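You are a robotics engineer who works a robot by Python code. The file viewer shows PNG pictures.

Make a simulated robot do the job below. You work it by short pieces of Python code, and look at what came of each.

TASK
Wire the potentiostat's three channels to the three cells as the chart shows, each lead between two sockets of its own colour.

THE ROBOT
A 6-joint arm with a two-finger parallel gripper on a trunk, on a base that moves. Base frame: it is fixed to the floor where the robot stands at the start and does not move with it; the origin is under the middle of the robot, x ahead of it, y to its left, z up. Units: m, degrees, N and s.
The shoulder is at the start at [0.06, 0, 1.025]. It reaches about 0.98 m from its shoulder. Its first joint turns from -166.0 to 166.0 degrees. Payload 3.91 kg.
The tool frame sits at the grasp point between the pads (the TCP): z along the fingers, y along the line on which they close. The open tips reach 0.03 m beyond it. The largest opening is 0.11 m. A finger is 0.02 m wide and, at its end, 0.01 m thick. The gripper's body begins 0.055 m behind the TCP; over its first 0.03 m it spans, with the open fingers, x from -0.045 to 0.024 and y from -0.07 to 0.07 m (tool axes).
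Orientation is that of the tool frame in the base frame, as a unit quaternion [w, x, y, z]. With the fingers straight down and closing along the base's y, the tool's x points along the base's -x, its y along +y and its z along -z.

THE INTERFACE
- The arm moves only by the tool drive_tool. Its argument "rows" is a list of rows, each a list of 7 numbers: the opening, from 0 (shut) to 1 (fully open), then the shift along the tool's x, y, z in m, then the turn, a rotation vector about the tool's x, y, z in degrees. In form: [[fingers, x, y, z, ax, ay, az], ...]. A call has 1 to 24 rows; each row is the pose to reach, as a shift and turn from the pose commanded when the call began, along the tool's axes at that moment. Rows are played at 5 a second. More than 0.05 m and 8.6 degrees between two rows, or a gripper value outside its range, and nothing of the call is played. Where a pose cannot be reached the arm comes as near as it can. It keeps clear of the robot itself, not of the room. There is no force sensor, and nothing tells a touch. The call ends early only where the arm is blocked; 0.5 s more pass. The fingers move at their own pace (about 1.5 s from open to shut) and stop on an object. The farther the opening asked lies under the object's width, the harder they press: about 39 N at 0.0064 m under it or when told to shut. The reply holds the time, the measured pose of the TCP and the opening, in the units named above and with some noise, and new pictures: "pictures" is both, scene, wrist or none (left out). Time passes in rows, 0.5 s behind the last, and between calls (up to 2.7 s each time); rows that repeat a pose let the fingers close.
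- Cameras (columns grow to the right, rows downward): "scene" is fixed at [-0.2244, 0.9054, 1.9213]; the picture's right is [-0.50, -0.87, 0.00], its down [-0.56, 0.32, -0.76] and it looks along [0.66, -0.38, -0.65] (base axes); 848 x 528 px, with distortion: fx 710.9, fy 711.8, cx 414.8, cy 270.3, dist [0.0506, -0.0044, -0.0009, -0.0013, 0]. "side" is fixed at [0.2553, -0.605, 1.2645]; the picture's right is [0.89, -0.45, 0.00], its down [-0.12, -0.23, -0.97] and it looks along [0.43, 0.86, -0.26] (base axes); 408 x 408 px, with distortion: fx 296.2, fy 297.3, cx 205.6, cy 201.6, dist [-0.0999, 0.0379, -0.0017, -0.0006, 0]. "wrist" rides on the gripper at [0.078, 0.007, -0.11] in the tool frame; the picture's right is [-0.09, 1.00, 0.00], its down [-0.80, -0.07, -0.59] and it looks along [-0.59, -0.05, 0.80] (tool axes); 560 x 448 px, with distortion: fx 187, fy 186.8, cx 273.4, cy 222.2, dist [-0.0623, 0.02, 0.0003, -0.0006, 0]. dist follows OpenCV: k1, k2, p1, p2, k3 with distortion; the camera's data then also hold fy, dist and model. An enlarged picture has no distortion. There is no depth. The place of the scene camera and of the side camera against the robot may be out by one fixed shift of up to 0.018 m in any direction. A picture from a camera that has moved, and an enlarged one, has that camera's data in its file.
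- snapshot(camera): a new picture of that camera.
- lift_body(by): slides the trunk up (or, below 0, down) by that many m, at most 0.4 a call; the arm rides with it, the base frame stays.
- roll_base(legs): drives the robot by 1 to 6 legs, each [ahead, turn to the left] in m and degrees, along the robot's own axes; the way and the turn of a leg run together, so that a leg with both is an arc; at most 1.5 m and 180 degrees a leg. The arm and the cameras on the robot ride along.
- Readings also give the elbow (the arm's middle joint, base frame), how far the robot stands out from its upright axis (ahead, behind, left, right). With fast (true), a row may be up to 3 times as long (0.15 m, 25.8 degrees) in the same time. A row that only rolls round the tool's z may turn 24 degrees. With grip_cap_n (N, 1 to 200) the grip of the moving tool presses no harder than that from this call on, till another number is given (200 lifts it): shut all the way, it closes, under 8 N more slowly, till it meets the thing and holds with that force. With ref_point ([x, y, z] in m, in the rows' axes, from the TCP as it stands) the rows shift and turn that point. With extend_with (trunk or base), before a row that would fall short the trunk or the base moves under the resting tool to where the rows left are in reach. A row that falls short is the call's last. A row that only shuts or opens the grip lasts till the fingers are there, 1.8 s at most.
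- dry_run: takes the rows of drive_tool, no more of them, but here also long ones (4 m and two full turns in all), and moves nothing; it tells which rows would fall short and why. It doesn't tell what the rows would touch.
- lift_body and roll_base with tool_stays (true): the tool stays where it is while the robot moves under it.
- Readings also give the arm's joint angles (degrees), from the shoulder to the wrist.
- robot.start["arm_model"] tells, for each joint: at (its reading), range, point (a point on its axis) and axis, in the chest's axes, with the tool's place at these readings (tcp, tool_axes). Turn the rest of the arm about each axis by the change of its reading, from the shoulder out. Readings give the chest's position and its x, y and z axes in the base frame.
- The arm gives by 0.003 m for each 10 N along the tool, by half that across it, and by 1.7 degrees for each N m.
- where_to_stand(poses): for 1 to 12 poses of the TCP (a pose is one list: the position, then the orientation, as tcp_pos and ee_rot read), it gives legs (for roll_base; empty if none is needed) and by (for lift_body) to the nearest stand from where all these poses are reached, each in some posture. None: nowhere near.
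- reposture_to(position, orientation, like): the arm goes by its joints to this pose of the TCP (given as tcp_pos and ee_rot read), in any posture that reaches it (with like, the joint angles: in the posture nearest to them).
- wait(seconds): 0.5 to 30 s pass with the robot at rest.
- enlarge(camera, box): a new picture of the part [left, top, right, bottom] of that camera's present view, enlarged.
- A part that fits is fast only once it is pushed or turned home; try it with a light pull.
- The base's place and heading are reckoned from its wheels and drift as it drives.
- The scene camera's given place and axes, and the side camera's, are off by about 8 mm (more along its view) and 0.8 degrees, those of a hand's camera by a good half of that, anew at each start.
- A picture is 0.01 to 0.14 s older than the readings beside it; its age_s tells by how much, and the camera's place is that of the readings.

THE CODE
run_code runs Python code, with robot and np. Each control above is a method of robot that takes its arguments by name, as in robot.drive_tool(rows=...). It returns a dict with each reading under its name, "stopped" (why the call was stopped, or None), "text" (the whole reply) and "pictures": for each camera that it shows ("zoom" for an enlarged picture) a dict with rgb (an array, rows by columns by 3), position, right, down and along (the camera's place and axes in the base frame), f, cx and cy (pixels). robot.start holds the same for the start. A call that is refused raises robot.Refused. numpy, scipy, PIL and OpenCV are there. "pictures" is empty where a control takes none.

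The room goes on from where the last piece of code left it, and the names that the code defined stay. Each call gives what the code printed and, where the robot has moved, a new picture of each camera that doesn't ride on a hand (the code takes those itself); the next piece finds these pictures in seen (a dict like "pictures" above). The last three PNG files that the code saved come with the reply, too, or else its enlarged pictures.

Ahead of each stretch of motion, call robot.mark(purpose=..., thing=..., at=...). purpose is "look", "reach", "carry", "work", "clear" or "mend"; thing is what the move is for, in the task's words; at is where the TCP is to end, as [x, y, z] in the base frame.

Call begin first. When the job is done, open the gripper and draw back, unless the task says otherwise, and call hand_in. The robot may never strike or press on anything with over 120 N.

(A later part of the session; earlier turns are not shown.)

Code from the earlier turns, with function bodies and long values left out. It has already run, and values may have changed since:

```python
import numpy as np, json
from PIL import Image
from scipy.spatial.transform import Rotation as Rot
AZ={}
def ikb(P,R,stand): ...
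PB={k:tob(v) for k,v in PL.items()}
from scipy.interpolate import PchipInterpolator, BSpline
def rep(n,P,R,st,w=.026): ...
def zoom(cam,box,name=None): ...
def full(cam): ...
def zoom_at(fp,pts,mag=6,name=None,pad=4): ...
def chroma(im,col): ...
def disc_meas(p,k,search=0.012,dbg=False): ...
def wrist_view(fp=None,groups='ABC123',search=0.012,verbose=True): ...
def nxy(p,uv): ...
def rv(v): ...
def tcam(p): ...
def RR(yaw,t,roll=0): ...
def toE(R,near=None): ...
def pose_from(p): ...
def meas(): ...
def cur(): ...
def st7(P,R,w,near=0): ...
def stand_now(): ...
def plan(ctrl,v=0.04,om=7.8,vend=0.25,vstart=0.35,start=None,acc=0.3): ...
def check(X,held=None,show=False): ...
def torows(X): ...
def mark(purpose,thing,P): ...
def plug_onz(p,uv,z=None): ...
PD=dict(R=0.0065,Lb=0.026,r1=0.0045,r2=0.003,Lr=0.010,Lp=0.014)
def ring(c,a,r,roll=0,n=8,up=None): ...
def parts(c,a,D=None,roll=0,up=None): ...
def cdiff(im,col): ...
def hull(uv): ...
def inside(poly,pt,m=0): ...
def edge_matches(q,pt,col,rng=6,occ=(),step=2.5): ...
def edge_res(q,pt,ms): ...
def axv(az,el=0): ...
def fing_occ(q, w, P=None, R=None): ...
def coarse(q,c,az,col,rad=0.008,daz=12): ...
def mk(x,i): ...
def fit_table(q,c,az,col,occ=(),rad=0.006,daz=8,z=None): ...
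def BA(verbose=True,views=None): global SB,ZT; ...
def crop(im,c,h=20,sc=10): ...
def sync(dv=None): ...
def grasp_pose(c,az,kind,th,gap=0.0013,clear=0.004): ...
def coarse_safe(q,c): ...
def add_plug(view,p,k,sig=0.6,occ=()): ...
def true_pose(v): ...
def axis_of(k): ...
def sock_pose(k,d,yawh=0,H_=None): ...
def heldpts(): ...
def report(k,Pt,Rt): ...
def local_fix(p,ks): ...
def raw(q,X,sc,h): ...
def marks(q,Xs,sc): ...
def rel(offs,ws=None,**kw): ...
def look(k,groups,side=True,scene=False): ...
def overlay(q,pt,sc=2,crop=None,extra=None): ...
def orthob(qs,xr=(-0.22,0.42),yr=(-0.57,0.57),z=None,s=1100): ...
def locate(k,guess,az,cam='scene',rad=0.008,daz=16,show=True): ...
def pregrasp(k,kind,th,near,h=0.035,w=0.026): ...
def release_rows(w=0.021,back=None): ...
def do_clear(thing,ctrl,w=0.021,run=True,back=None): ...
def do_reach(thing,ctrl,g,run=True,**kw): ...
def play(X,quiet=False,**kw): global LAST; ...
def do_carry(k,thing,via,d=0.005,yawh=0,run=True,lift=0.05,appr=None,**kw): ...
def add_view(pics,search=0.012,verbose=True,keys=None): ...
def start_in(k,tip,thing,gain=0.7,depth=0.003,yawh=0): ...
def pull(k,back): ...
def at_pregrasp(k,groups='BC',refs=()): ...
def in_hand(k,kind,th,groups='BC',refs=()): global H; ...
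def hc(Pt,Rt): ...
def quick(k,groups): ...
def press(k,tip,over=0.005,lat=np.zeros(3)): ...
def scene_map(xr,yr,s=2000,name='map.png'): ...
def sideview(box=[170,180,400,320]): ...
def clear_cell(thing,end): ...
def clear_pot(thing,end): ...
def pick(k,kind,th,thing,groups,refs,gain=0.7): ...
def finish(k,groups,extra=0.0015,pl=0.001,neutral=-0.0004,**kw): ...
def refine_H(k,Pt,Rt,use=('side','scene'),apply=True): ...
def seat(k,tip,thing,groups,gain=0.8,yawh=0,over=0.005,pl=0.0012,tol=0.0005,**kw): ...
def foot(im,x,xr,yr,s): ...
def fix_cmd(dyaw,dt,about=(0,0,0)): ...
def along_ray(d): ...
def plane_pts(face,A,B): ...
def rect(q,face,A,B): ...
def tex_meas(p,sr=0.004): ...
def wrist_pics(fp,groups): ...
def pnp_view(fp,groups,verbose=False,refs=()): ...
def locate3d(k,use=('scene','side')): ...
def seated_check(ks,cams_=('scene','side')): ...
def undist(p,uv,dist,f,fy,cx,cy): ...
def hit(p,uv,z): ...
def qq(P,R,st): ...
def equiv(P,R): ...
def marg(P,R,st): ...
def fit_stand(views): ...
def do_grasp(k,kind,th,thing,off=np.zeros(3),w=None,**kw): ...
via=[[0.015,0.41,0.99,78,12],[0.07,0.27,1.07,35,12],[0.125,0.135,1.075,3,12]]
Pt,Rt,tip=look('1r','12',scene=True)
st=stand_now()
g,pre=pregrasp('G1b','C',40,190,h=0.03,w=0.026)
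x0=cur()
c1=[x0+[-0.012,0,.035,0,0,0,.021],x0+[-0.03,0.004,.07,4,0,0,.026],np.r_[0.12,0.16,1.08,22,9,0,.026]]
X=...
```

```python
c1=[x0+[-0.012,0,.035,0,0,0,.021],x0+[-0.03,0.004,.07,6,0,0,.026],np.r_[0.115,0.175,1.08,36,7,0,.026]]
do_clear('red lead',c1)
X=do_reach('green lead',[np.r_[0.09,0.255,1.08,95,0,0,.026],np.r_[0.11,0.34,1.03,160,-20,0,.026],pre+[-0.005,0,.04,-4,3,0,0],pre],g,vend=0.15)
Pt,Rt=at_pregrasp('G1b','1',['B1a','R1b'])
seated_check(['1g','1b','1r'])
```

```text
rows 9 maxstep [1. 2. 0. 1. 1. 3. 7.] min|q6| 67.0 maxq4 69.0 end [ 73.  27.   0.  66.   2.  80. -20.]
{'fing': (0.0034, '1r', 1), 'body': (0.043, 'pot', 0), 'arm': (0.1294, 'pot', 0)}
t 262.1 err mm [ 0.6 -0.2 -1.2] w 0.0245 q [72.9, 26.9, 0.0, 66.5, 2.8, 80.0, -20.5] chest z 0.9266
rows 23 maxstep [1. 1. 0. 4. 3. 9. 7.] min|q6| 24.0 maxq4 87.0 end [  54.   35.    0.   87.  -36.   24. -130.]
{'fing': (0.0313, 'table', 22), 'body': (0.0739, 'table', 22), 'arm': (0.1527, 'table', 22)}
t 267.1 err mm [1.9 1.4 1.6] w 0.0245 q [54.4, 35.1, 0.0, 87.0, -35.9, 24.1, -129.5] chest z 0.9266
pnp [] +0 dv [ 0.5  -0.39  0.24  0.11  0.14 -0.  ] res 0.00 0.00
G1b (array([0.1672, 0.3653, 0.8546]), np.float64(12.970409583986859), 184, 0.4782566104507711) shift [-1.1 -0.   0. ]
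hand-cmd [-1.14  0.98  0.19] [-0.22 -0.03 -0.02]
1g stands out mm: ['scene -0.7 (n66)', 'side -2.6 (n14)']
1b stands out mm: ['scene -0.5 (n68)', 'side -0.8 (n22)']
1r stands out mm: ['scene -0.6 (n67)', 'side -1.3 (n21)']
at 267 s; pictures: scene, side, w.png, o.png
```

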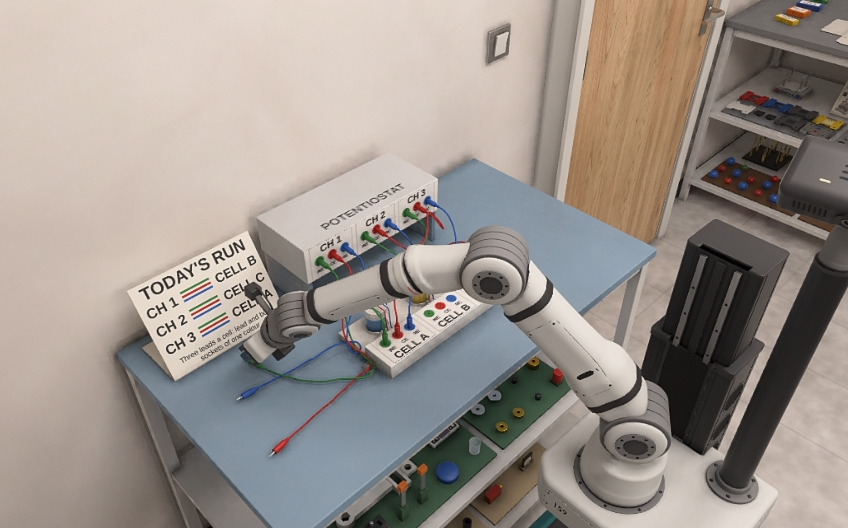

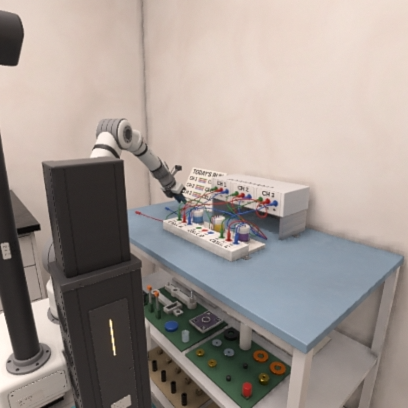

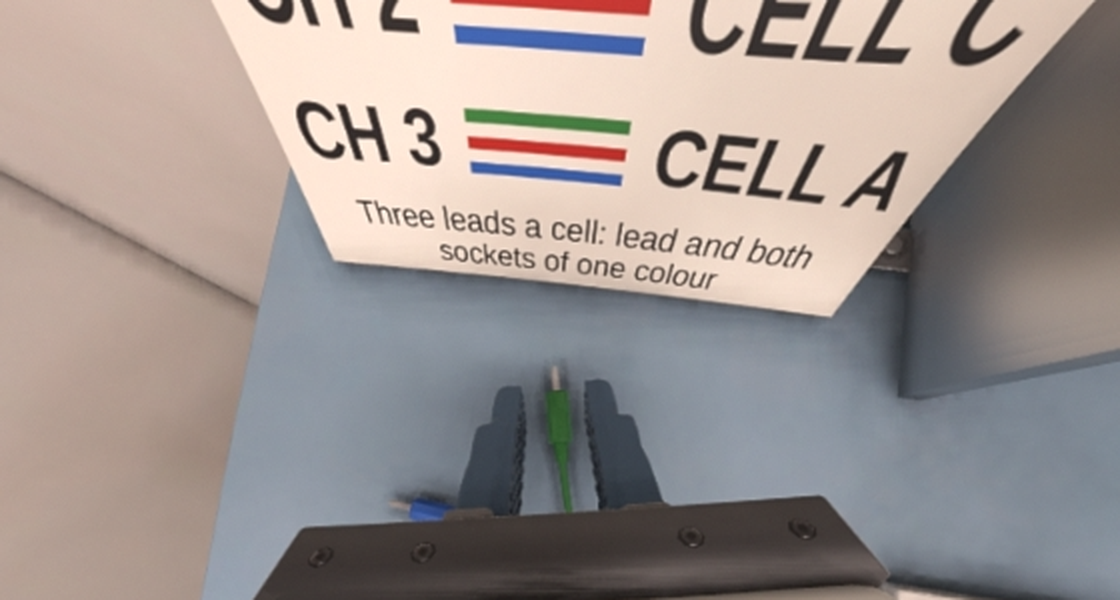

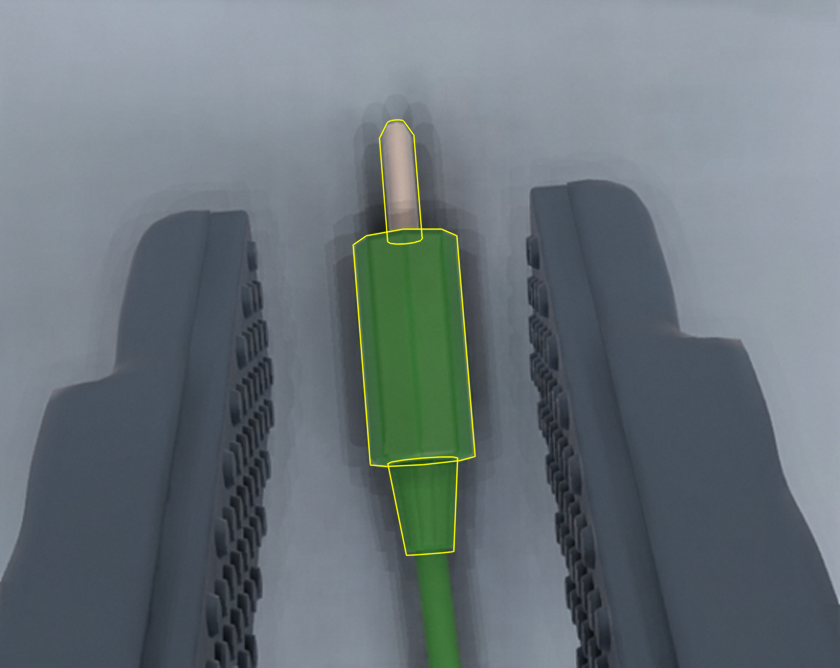

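```python
g=do_grasp('G1b','C',40,'green lead',off=(Pt-cur()[:3])*0.85)
Pt,Rt=in_hand('G1b','C',40,'1',['B1a'])
via=[[0.125,0.33,0.99,165,-22],[0.09,0.24,1.07,100,0],[0.06,0.13,1.09,30,18],[0.0,0.05,1.04,-10,42]]
X=do_carry('Bg','green lead',via,d=0.005,yawh=-13,run=False); check(X,heldpts(),show=True)
```

```text
t 269.0 err mm [ 0.1 -0.7  0.6] w 0.0097 q [54.6, 37.1, 0.0, 88.9, -40.9, 20.8, -124.5] chest z 0.9266
pnp ['B1a'] +0 dv [ 0.2   0.59  0.5  -0.22  0.03 -0.08] res 0.28 0.16
hand-cmd [-0.44  0.56  0.54] [-0.11 -0.09  0.06]
(array([0.1685, 0.3651, 0.8546]), np.float64(12.943947551940953), 84, 0.5353031856399342) shift [ 1.25 -0.16  0.  ]
H [-1.72 -0.01 31.35] [0.765 0.    0.644] ay -0.0015
rows 33 maxstep [ 2.  3.  0.  8. 30. 10. 33.] min|q6| 19.0 maxq4 141.0 end [  74.   -0.    0.  141. -107.   22.  127.]
{'fing': (0.0146, 'table', 0), 'body': (0.0576, 'table', 0), 'arm': (0.1366, 'table', 0), 'held': (0.005, 'block', 32)}
[  0.15    0.36    0.893 192.611 -39.772   0.      0.   ] [  55.   36.    0.   88.  -38.   22. -127.]
[  0.148   0.357   0.918 189.805 -38.039   0.      0.   ] [  54.   35.    0.   86.  -33.   28. -130.]
[  0.142   0.349   0.943 183.227 -34.181   0.      0.   ] [  54.   34.    0.   82.  -29.   38. -130.]
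[  0.137   0.341   0.961 176.193 -30.303   0.      0.   ] [  54.   34.    0.   78.  -26.   47. -127.]
[  0.131   0.332   0.975 169.058 -26.616   0.      0.   ] [  54.   34.    0.   74.  -23.   55. -124.]
[  0.126   0.323   0.987 161.819 -23.137   0.      0.   ] [  55.   34.    0.   71.  -21.   62. -120.]
[  0.121   0.314   0.998 154.476 -19.884   0.      0.   ] [  55.   35.    0.   67.  -18.   68. -116.]
[  0.116   0.304   1.009 147.046 -16.834   0.      0.   ] [  56.   35.    0.   65.  -16.   73. -111.]
[  0.112   0.294   1.019 139.548 -13.953   0.      0.   ] [  58.   35.    0.   63.  -14.   78. -106.]
[  0.108   0.284   1.028 131.997 -11.216   0.      0.   ] [  59.   35.    0.   61.  -11.   82. -101.]
[  0.104   0.273   1.037 124.403  -8.602   0.      0.   ] [ 60.  35.   0.  60.  -9.  84. -95.]
[  0.1     0.262   1.045 116.773  -6.094   0.      0.   ] [ 62.  34.   0.  60.  -6.  86. -89.]
[  0.096   0.251   1.052 109.113  -3.678   0.      0.   ] [ 63.  33.   0.  61.  -4.  87. -84.]
[  0.092   0.24    1.058 101.429  -1.34    0.      0.   ] [ 65.  31.   0.  63.  -1.  87. -78.]
[ 0.088  0.229  1.064 93.725  0.93   0.     0.   ] [ 67.  29.   0.  65.   1.  86. -72.]
[ 0.085  0.217  1.069 86.007  3.154  0.     0.   ] [ 68.  27.   0.  67.   3.  84. -66.]
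[ 0.081  0.205  1.073 78.284  5.36   0.     0.   ] [ 70.  25.   0.  70.   5.  82. -60.]
[ 0.077  0.193  1.076 70.563  7.575  0.     0.   ] [ 71.  23.   0.  73.   6.  79. -54.]
[ 0.073  0.181  1.078 62.854  9.828  0.     0.   ] [ 73.  20.   0.  77.   7.  76. -48.]
[ 0.069  0.169  1.079 55.166 12.153  0.     0.   ] [ 74.  18.   0.  81.   8.  73. -42.]
[ 0.064  0.156  1.08  47.513 14.59   0.     0.   ] [ 75.  15.   0.  85.   9.  68. -36.]
[ 0.059  0.143  1.079 39.914 17.188  0.     0.   ] [ 76.  12.   0.  89.   9.  64. -30.]
[ 0.053  0.13   1.078 32.396 20.014  0.     0.   ] [ 77.   9.   0.  93.   8.  59. -24.]
[ 0.046  0.117  1.074 24.991 23.125  0.     0.   ] [ 78.   6.   0.  98.   7.  53. -17.]
[ 0.038  0.104  1.069 17.723 26.54   0.     0.   ] [ 78.   3.   0. 104.   4.  47. -10.]
[ 0.029  0.091  1.061 10.619 30.287  0.     0.   ] [ 78.   0.   0. 109.   0.  40.  -0.]
[ 0.018  0.077  1.05   3.729 34.412  0.     0.   ] [ 78.  -2.   0. 115.  -7.  33.  12.]
[ 0.006  0.063  1.034 -2.854 39.01   0.     0.   ] [ 77.  -4.   0. 122. -21.  26.  30.]
[-0.008  0.05   1.007 -8.811 44.263  0.     0.   ] [ 76.  -5.   0. 129. -48.  20.  62.]
[ -0.018   0.043   0.977 -11.832  47.891   0.      0.   ] [ 75.  -4.   0. 136. -78.  19.  96.]
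[ -0.023   0.04    0.954 -12.79   49.461   0.      0.   ] [ 74.  -3.   0. 139. -96.  20. 115.]
[ -0.024   0.04    0.94  -12.988  49.879   0.      0.   ] [  74.   -1.    0.  140. -104.   21.  124.]
[ -0.024   0.04    0.936 -13.     49.91    0.      0.   ] [  74.   -0.    0.  141. -107.   22.  127.]
rows 33 maxstep [ 2.  3.  0.  8. 30. 10. 33.] min|q6| 19.0 maxq4 141.0 end [  74.   -0.    0.  141. -107.   22.  127.]
{'fing': (0.0146, 'table', 0), 'body': (0.0576, 'table', 0), 'arm': (0.1366, 'table', 0), 'held': (0.005, 'block', 32)}
at 269 s; pictures: scene, side, o.png
```

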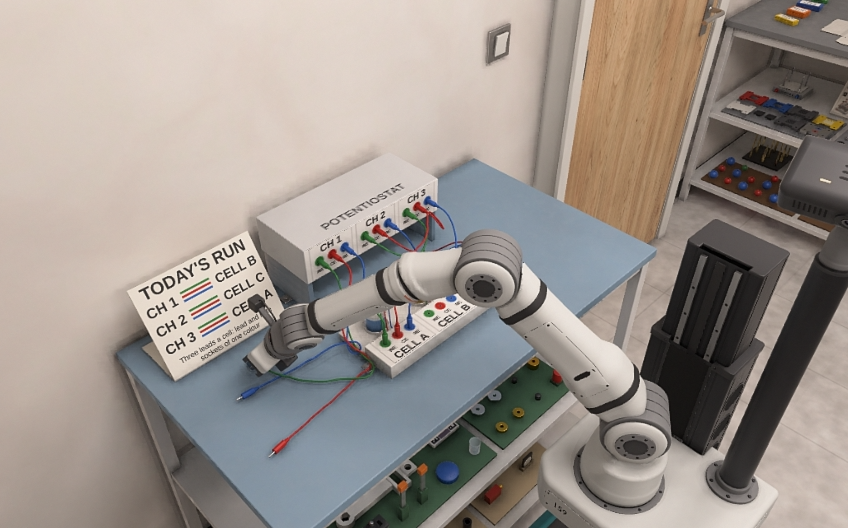

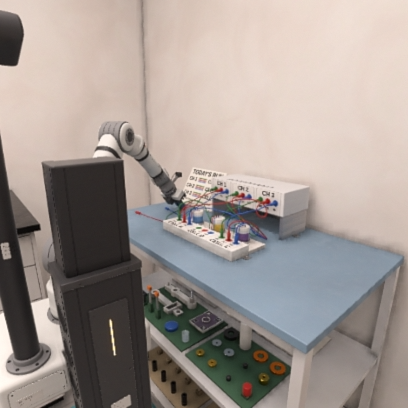

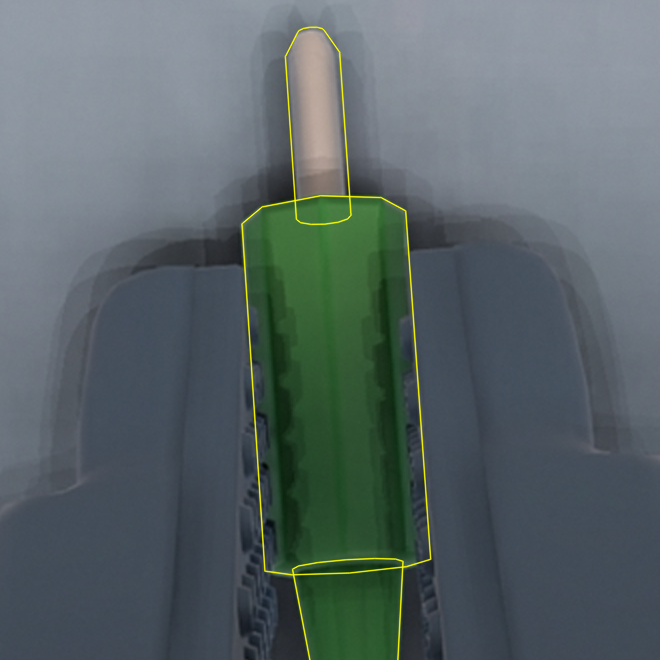

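```python
def plan(ctrl,v=0.04,om=7.8,vend=0.25,vstart=0.35,start=None,acc=0.3,qmax=15):
    C=np.array([cur() if start is None else start]+[np.array(c,float) for c in ctrl]); n=len(C); k=min(3,n-1) if n>4 else min(2,n-1)
    kn=np.r_[[0]*k,np.linspace(0,1,n-k+1),[1]*k]; sp=BSpline(kn,C,k); u=np.linspace(0,1,400); X=sp(u)
    Rs=Rot.from_euler('ZXY',np.stack([X[:,3],X[:,5],-X[:,4]],1),degrees=True)
    da=np.degrees((Rs[:-1].inv()*Rs[1:]).magnitude()); dp=np.linalg.norm(np.diff(X[:,:3],axis=0),axis=1); dw=np.abs(np.diff(X[:,6]))
    st=stand_now(); Q=[ikb(x[:3],RR(*x[3:6]),st) for x in X]
    dq=np.zeros_like(dp) if any(q is None for q in Q) else np.abs((np.diff([q[0] for q in Q],axis=0)+180)%360-180).max(1)
    s=np.r_[0,np.cumsum(np.maximum.reduce([dp/v,da/om,dw/0.014,dq/qmax])+1e-9)]; L=s[-1]
    for N in range(1,200):
        i=np.arange(N); steps=np.minimum.reduce([np.ones(N),vstart+acc*i,vend+acc*0.8*(N-1-i)])
        if steps.sum()>=L: break
    ss=np.cumsum(steps)*L/steps.sum()
    return sp(np.interp(ss,s,u))
x0=cur()
X=plan([x0+[0,0,0.05,0,0,0,0],[0.125,0.33,0.985,165,-22,0,0],[0.095,0.255,1.06,110,-3,0,0],[0.075,0.185,1.078,64,9,0,0]],om=8.3,vend=0.5); check(X,heldpts())
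mark('carry','green lead',sock_pose('Bg',-PD['Lp'],-13)[0]); play(X)
fs=full('scene'); a=zoom('scene',[220,230,460,470]); b=zoom('side',[130,150,250,270])
Image.fromarray(np.hstack([np.array(Image.fromarray(p['rgb']).resize((800,800),Image.LANCZOS)) for p in (a,b)])).save('o.png')
fp=full('wrist'); Image.fromarray(fp['rgb'][:300]).resize((1120,600),Image.LANCZOS).save('w.png')
```

```text
rows 20 maxstep [ 2.  2.  0.  4.  5. 10.  6.] min|q6| 21.0 maxq4 89.0 end [ 72.  21.   0.  75.   7.  77. -49.]
{'fing': (0.0143, 'table', 0), 'body': (0.0573, 'table', 0), 'arm': (0.1363, 'table', 0), 'held': (0.0125, 'table', 0)}
t 273.6 err mm [ 2.3 -2.4 -0.2] w 0.0097 q [72.5, 21.4, 0.0, 75.0, 7.1, 77.3, -48.9] chest z 0.9266
at 274 s; pictures: scene, side, o.png, w.png
```

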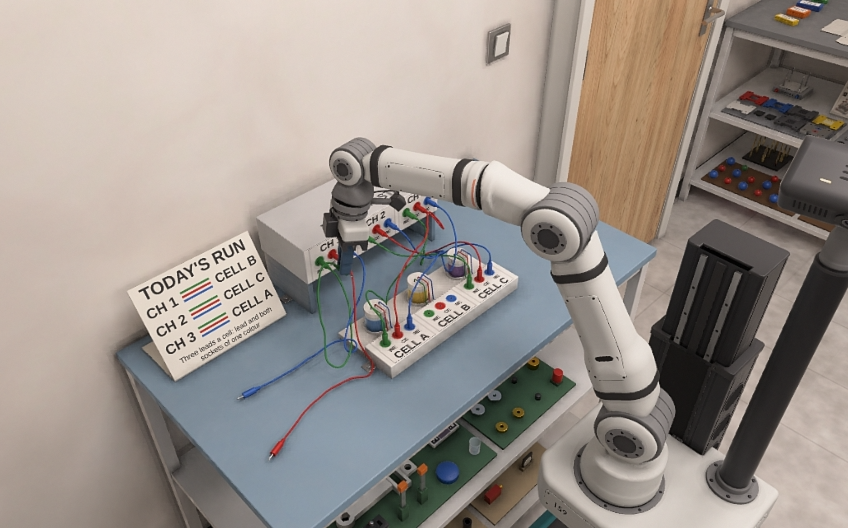

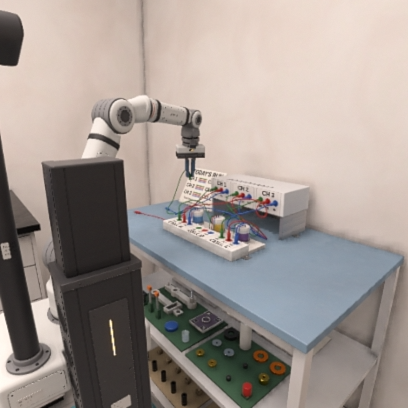

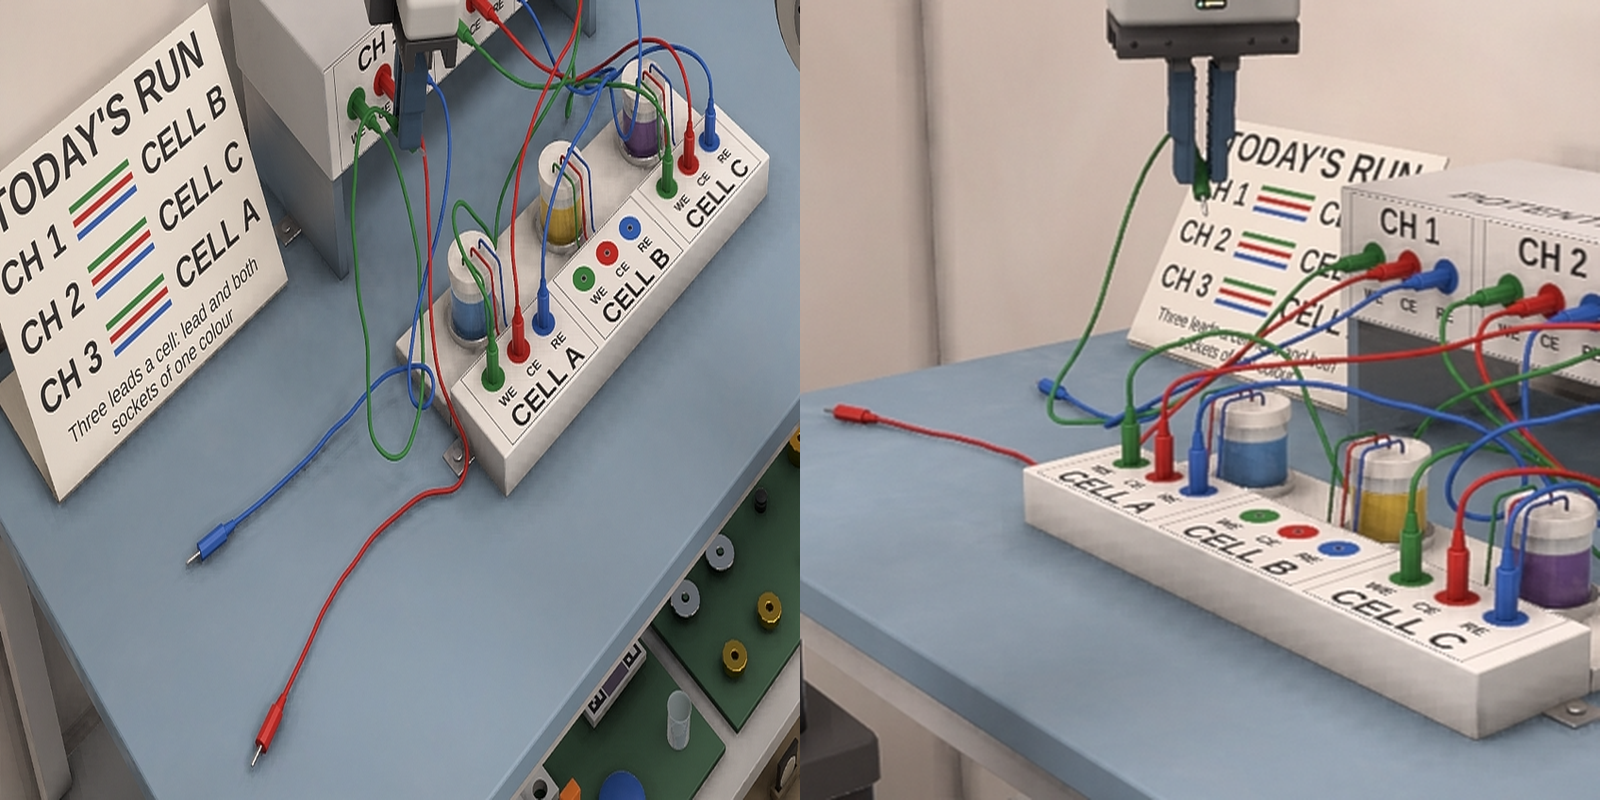

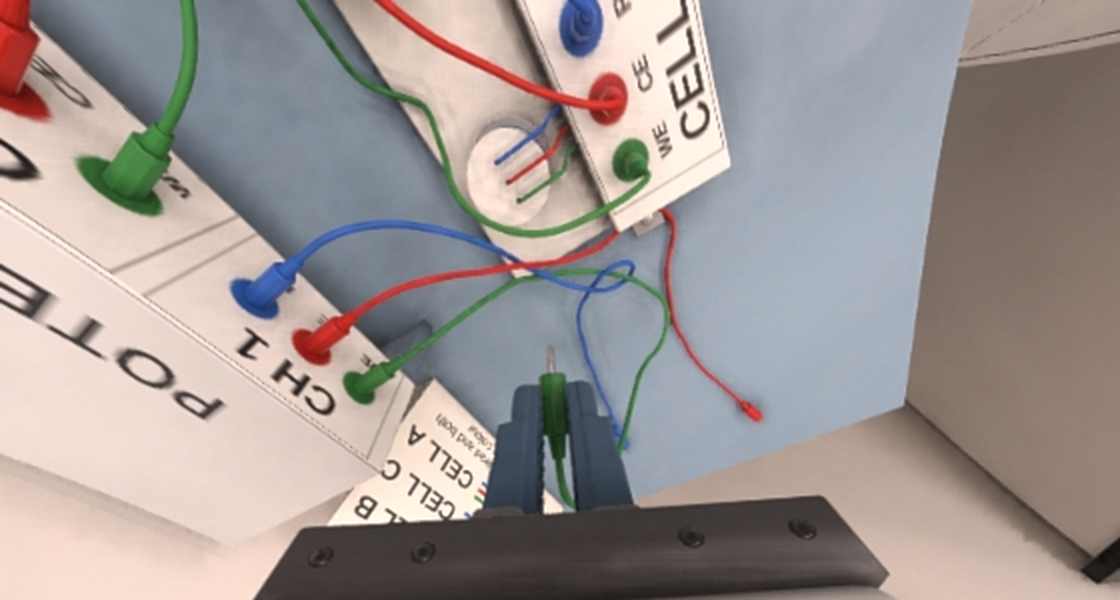

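```python
hov=st7(*sock_pose('Bg',0.005,-13),0,-13)
X=plan([[0.065,0.12,1.09,25,20,0,0],[-0.01,0.05,1.055,-9,40,0,0],hov+[-0.004,0,0.035,0,-1,0,0],hov],om=8.3,vstart=0.5,vend=0.12); check(X,heldpts())
mark('carry','green lead',sock_pose('Bg',-PD['Lp'],-13)[0]); play(X)
Pt,Rt,tip=look('Bg','ABC',scene=True); hc(Pt,Rt)
```

```text
rows 19 maxstep [ 1.  3.  0.  7. 13.  7. 14.] min|q6| 19.0 maxq4 141.0 end [  74.   -0.    0.  141. -107.   22.  127.]
{'fing': (0.0213, 'cell0.0', 18), 'body': (0.065, 'Ar', 18), 'arm': (0.154, 'table', 18), 'held': (0.005, 'block', 18)}
t 278.0 err mm [ 1.1 -0.7 -1. ] w 0.0097 q [74.3, -0.4, 0.0, 140.2, -106.0, 21.2, 125.8] chest z 0.9266
pnp ['Bg', 'Br', 'Bb'] +22 dv [ 0.91 -0.24 -0.88 -0.27  0.43 -0.28] res 0.34 0.13
Bg tip-socket mm [-1.04  1.26  4.19] axis [-0.0049  0.005  -1.    ]
side shift px [0.1  0.07] 2
   hand-cmd [-0.81  1.03 -0.66] [ 0.02 -0.34  0.22]
at 278 s; pictures: scene, side, o.png
```

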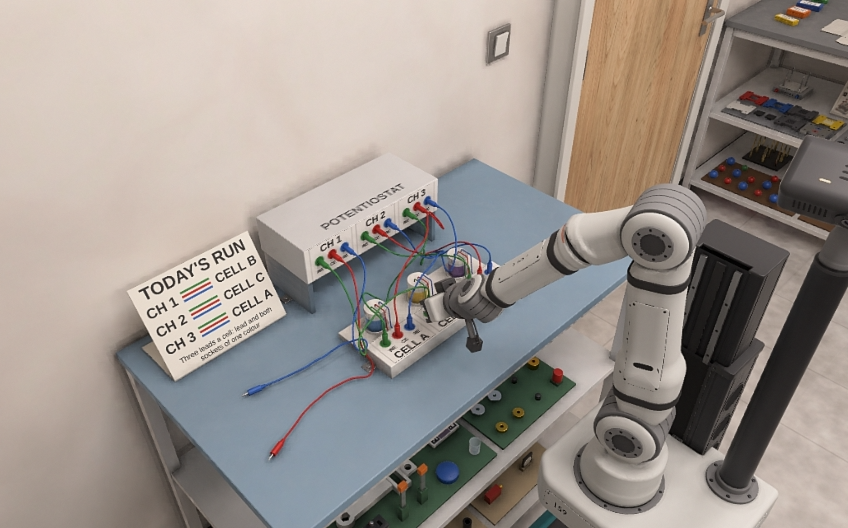

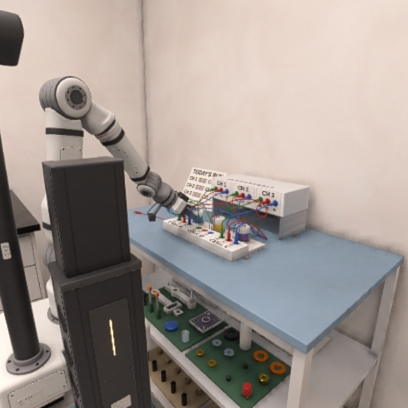

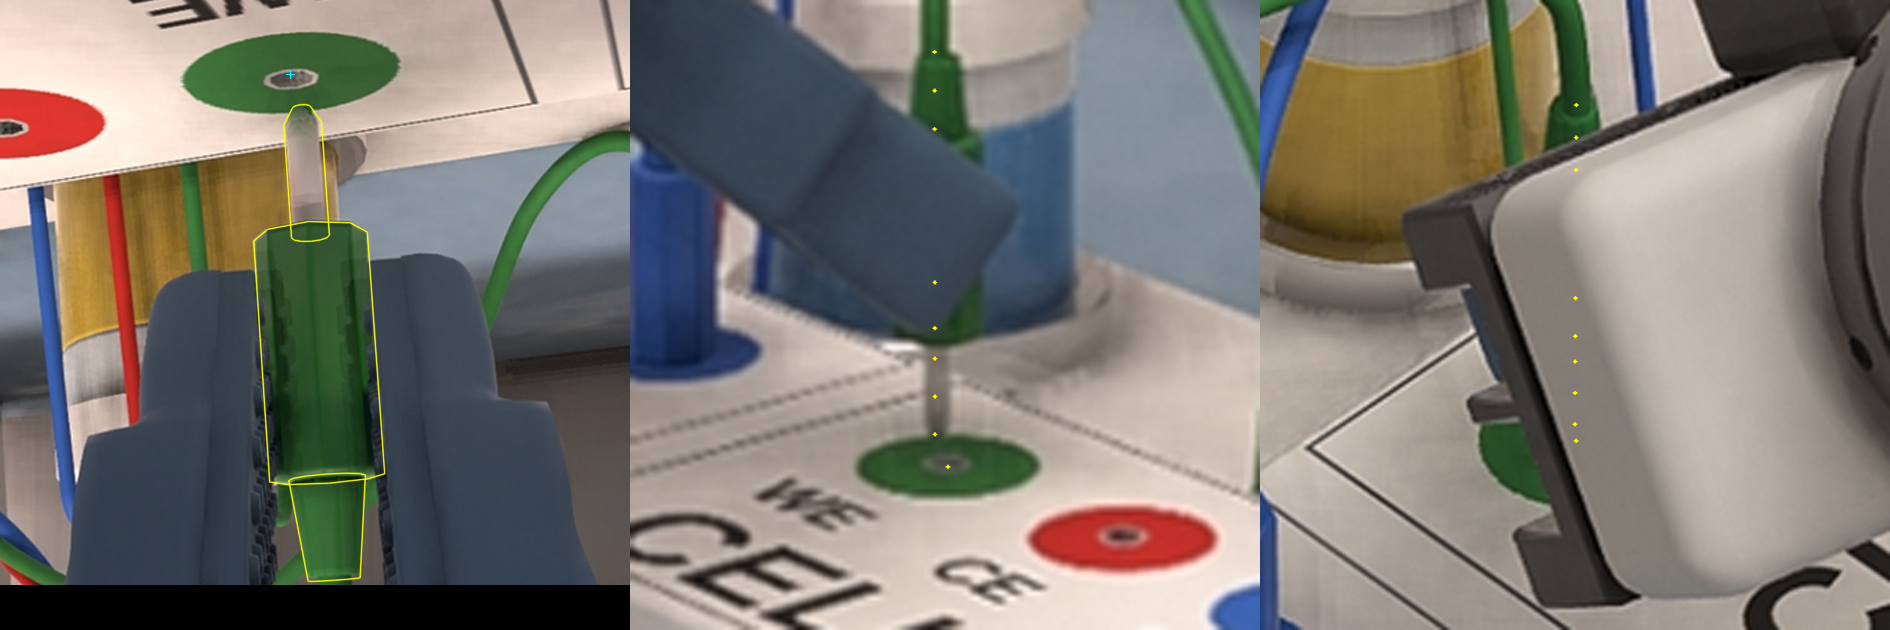

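```python
along_ray(0.0004); Pt,Rt,tip=quick('Bg','ABC')
seat('Bg',tip,'green lead','ABC',gain=0.85,yawh=-13,pl=0.0015)
scene_map((-0.15,0.25),(0.05,0.55),2600)
```

```text
pnp ['Bg', 'Br', 'Bb'] +22 dv [ 0.9  -0.24 -0.88 -0.26  0.45 -0.28] res 0.34 0.13
Bg tip-socket mm [-0.66  1.17  4.12] axis [-0.005  0.005 -1.   ]
pnp ['Bg', 'Br', 'Bb'] +22 dv [ 0.9  -0.24 -0.88 -0.27  0.44 -0.28] res 0.35 0.13
Bg tip-socket mm [-0.66  1.17  4.12] axis [-0.0049  0.005  -1.    ]
t 279.4 err mm [ 1.5 -0.4  0.5] w 0.0097 q [74.4, 0.8, 0.0, 140.7, -110.6, 21.9, 130.6] chest z 0.9266
pnp ['Bg', 'Br', 'Bb'] +19 dv [-0.63 -0.21  0.49 -0.3   0.02 -0.18] res 0.54 0.16
Bg tip-socket mm [ 0.64  0.03 -3.19] axis [-0.0004  0.0033 -1.    ]
   hand-cmd [-0.28  0.99  0.03] [-0.05 -0.06  0.18]
t 280.6 err mm [ 1.9 -0.5  4.6] w 0.0097 q [74.3, 2.4, 0.0, 141.8, -117.5, 23.5, 138.0] chest z 0.9263
pnp ['Bg', 'Br', 'Bb'] +11 dv [-1.39  0.19 -0.29 -0.19  0.16 -0.41] res 0.33 0.15
Bg tip-socket mm [  0.71   0.04 -13.78] axis [ 0.012   0.0007 -0.9999]
   hand-cmd [-0.45  1.16  4.72] [-0.1   0.66  0.2 ]
t 281.3 err mm [ 2.2 -0.6 -1.8] w 0.0097 q [74.4, 2.1, 0.0, 141.5, -115.5, 22.9, 135.8] chest z 0.9267
pnp ['Bg', 'Br', 'Bb'] +11 dv [ 0.75 -0.77 -1.06 -0.14  0.31 -0.3 ] res 0.37 0.14
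Bg tip-socket mm [  0.62   0.01 -13.77] axis [ 0.0017  0.0021 -1.    ]
side shift px [0.11 0.08] 2
   hand-cmd [-0.07  1.03 -1.72] [-0.02  0.07  0.14]
SEATED Bg
at 281 s; pictures: scene, side, o.png, map.png
```

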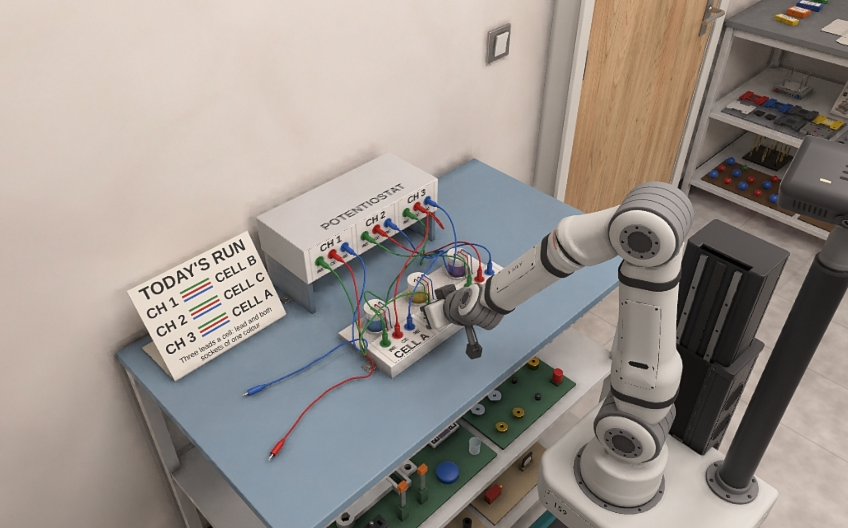

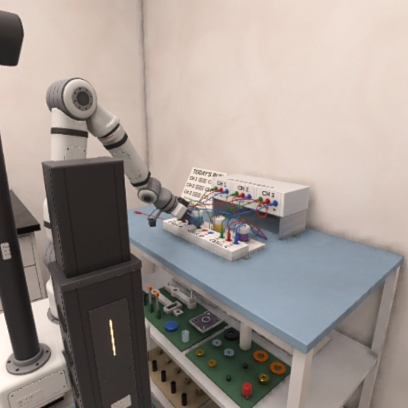

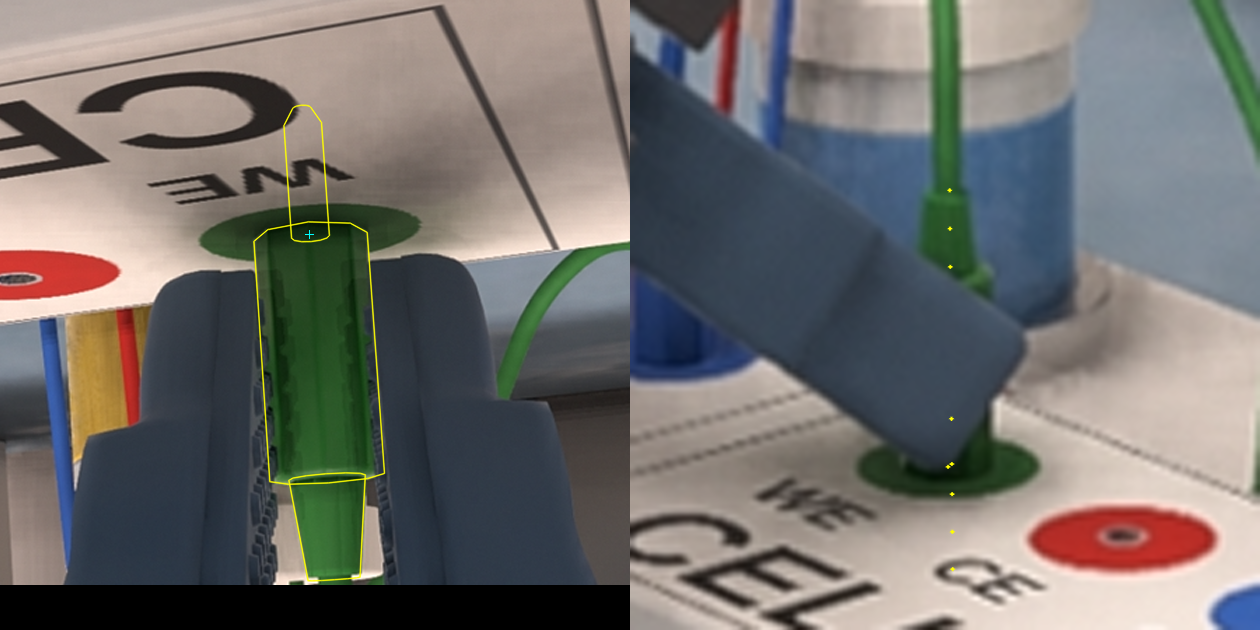

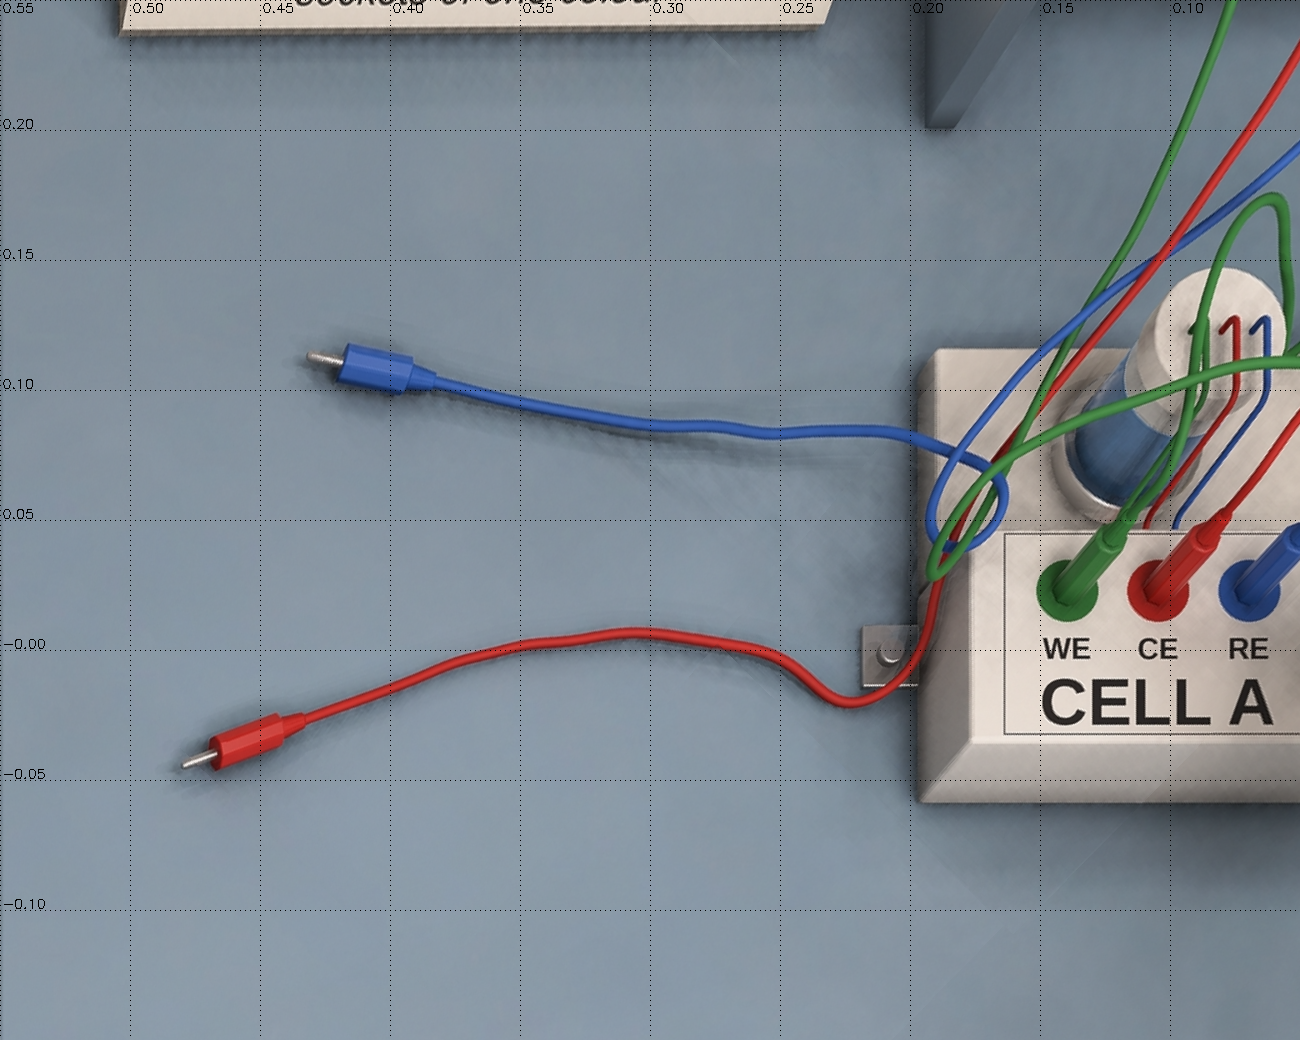

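```python
for k,c,az in [('B1a',(0.108,0.405),80),('R1b',(-0.035,0.455),111)]:
    locate(k,c,az,show=False)
fix_cmd(0,np.array([0.0,0.0004,0.0]))
st=stand_now(); rep('R1b',*grasp_pose(PB['R1b'],AZ['R1b'],'C',40),st)
g,pre=pregrasp('R1b','C',40,-70,h=0.03,w=0.026); print(g)
x0=cur(); zt=RR(*x0[3:6])[:,2]
c1=[np.r_[x0[:3]-zt*0.04,x0[3],x0[4]-3,0,.021],np.r_[-0.08,0.085,1.0,-20,26,0,.026]]
do_clear('green lead',c1,run=False)
X=plan([np.r_[-0.08,0.2,1.04,-38,0,0,.026],np.r_[-0.045,0.38,1.02,-60,-28,0,.026],pre+[0,-0.005,.04,1,2,0,0],pre],start=c1[-1],om=8.3,vstart=0.5,vend=0.15); check(X,show=True)
```

```text
B1a scene (array([0.108 , 0.4057, 0.8546]), np.float64(77.94944620138794), 96, 0.45070300072571406)
R1b scene (array([-0.035 ,  0.4554,  0.8546]), np.float64(110.59573545208865), 95, 0.20356424184789335)
R1b (array([56, 36, 92, 50, 55, 72]), True) {'fing': (0.0013, 'table'), 'body': (0.0439, 'table'), 'arm': (0.1227, 'table')}
[ -0.0286   0.4384   0.8793 -69.4043 -40.       0.       0.026 ]
rows 10 maxstep [ 1.  2.  0.  4. 13.  6. 12.] min|q6| 21.0 maxq4 142.0 end [ 68.  -8.   0. 126. -25.  44.  56.]
{'fing': (0.003, 'Bg', 0), 'body': (0.0513, 'block', 0), 'arm': (0.137, 'table', 0)}
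[ -0.08    0.1     1.005 -22.306  22.679   0.      0.026] [ 66.  -6.   0. 123. -21.  48.  57.]
[ -0.079   0.124   1.012 -26.018  17.381   0.      0.026] [ 64.  -3.   0. 118. -16.  55.  59.]
[ -0.078   0.156   1.019 -30.698  10.787   0.      0.026] [ 62.   1.   0. 112. -10.  62.  61.]
[ -0.075   0.189   1.024 -35.43    4.229   0.      0.026] [ 61.   5.   0. 106.  -4.  68.  64.]
[ -0.072   0.223   1.027 -40.221  -2.285   0.      0.026] [ 60.   9.   0. 100.   2.  72.  68.]
[ -0.067   0.259   1.026 -45.078  -8.75    0.      0.026] [59. 13.  0. 96.  9. 74. 72.]
[ -0.06    0.297   1.022 -49.992 -15.139   0.      0.026] [59. 16.  0. 92. 15. 75. 76.]
[ -0.053   0.334   1.012 -54.766 -21.2     0.      0.026] [58. 20.  0. 89. 22. 74. 79.]
[ -0.045   0.369   0.998 -59.385 -26.97    0.      0.026] [57. 24.  0. 87. 29. 71. 81.]
[ -0.037   0.401   0.977 -63.741 -32.383   0.      0.026] [56. 27.  0. 87. 35. 67. 81.]
[ -0.032   0.423   0.952 -66.936 -36.428   0.      0.026] [56. 30.  0. 88. 41. 62. 80.]
[ -0.029   0.434   0.93  -68.587 -38.671   0.      0.026] [56. 32.  0. 89. 45. 59. 78.]
[ -0.029   0.438   0.915 -69.236 -39.688   0.      0.026] [56. 33.  0. 90. 47. 58. 76.]
[ -0.029   0.438   0.909 -69.404 -40.      0.      0.026] [56. 33.  0. 90. 48. 57. 75.]
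rows 14 maxstep [ 8.  8.  0. 18. 94. 26. 79.] min|q6| 23.0 maxq4 142.0 end [56. 33.  0. 90. 48. 57. 75.]
{'fing': (0.0313, 'table', 13), 'body': (0.0739, 'table', 13), 'arm': (0.1439, 'Ag', 13)}
at 281 s; pictures: 1268_zoom.png, 1270_zoom.png
```

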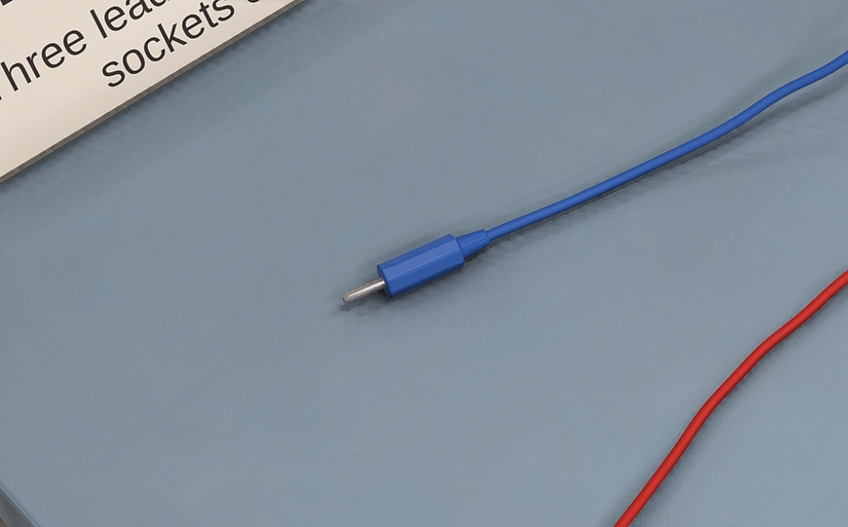

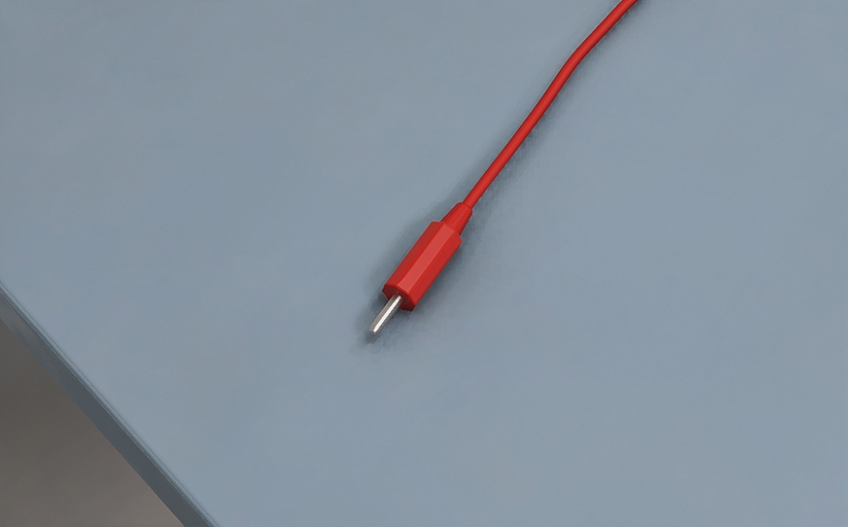

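```python
do_clear('green lead',c1)
mark('reach','red lead',g); play(X)
Pt,Rt=at_pregrasp('R1b','A',['B1a'])
seated_check(['Bg','Ag','Ar','Ab'])
```

```text
rows 10 maxstep [ 1.  2.  0.  4. 13.  6. 12.] min|q6| 21.0 maxq4 142.0 end [ 68.  -8.   0. 126. -25.  44.  56.]
{'fing': (0.003, 'Bg', 0), 'body': (0.0513, 'block', 0), 'arm': (0.137, 'table', 0)}
t 284.1 err mm [ 2.2 -1.7 -0.7] w 0.0259 q [68.3, -7.6, 0.0, 126.2, -23.7, 43.5, 54.9] chest z 0.9269
t 287.3 err mm [3.3 0.7 1.3] w 0.0259 q [55.8, 33.5, 0.0, 89.7, 47.8, 57.9, 75.0] chest z 0.9269
pnp [] +0 dv [-0.24 -0.38  0.5   0.11 -0.07 -0.  ] res 0.00 0.00
R1b (array([-0.0361,  0.4542,  0.8546]), np.float64(110.69313352738448), 181, 0.6025229063158182) shift [-1.  -1.2  0. ]
hand-cmd [ 0.87 -0.73  0.35] [ 0.28  0.08 -0.02]
Bg stands out mm: ['scene -0.0 (n62)', 'side -0.7 (n53)']
Ag stands out mm: ['scene -0.3 (n53)', 'side -1.1 (n48)']
Ar stands out mm: ['scene -0.2 (n49)', 'side +0.7 (n51)']
Ab stands out mm: ['scene -0.2 (n52)', 'side -1.0 (n46)']
at 287 s; pictures: scene, side, w.png, o.png
```

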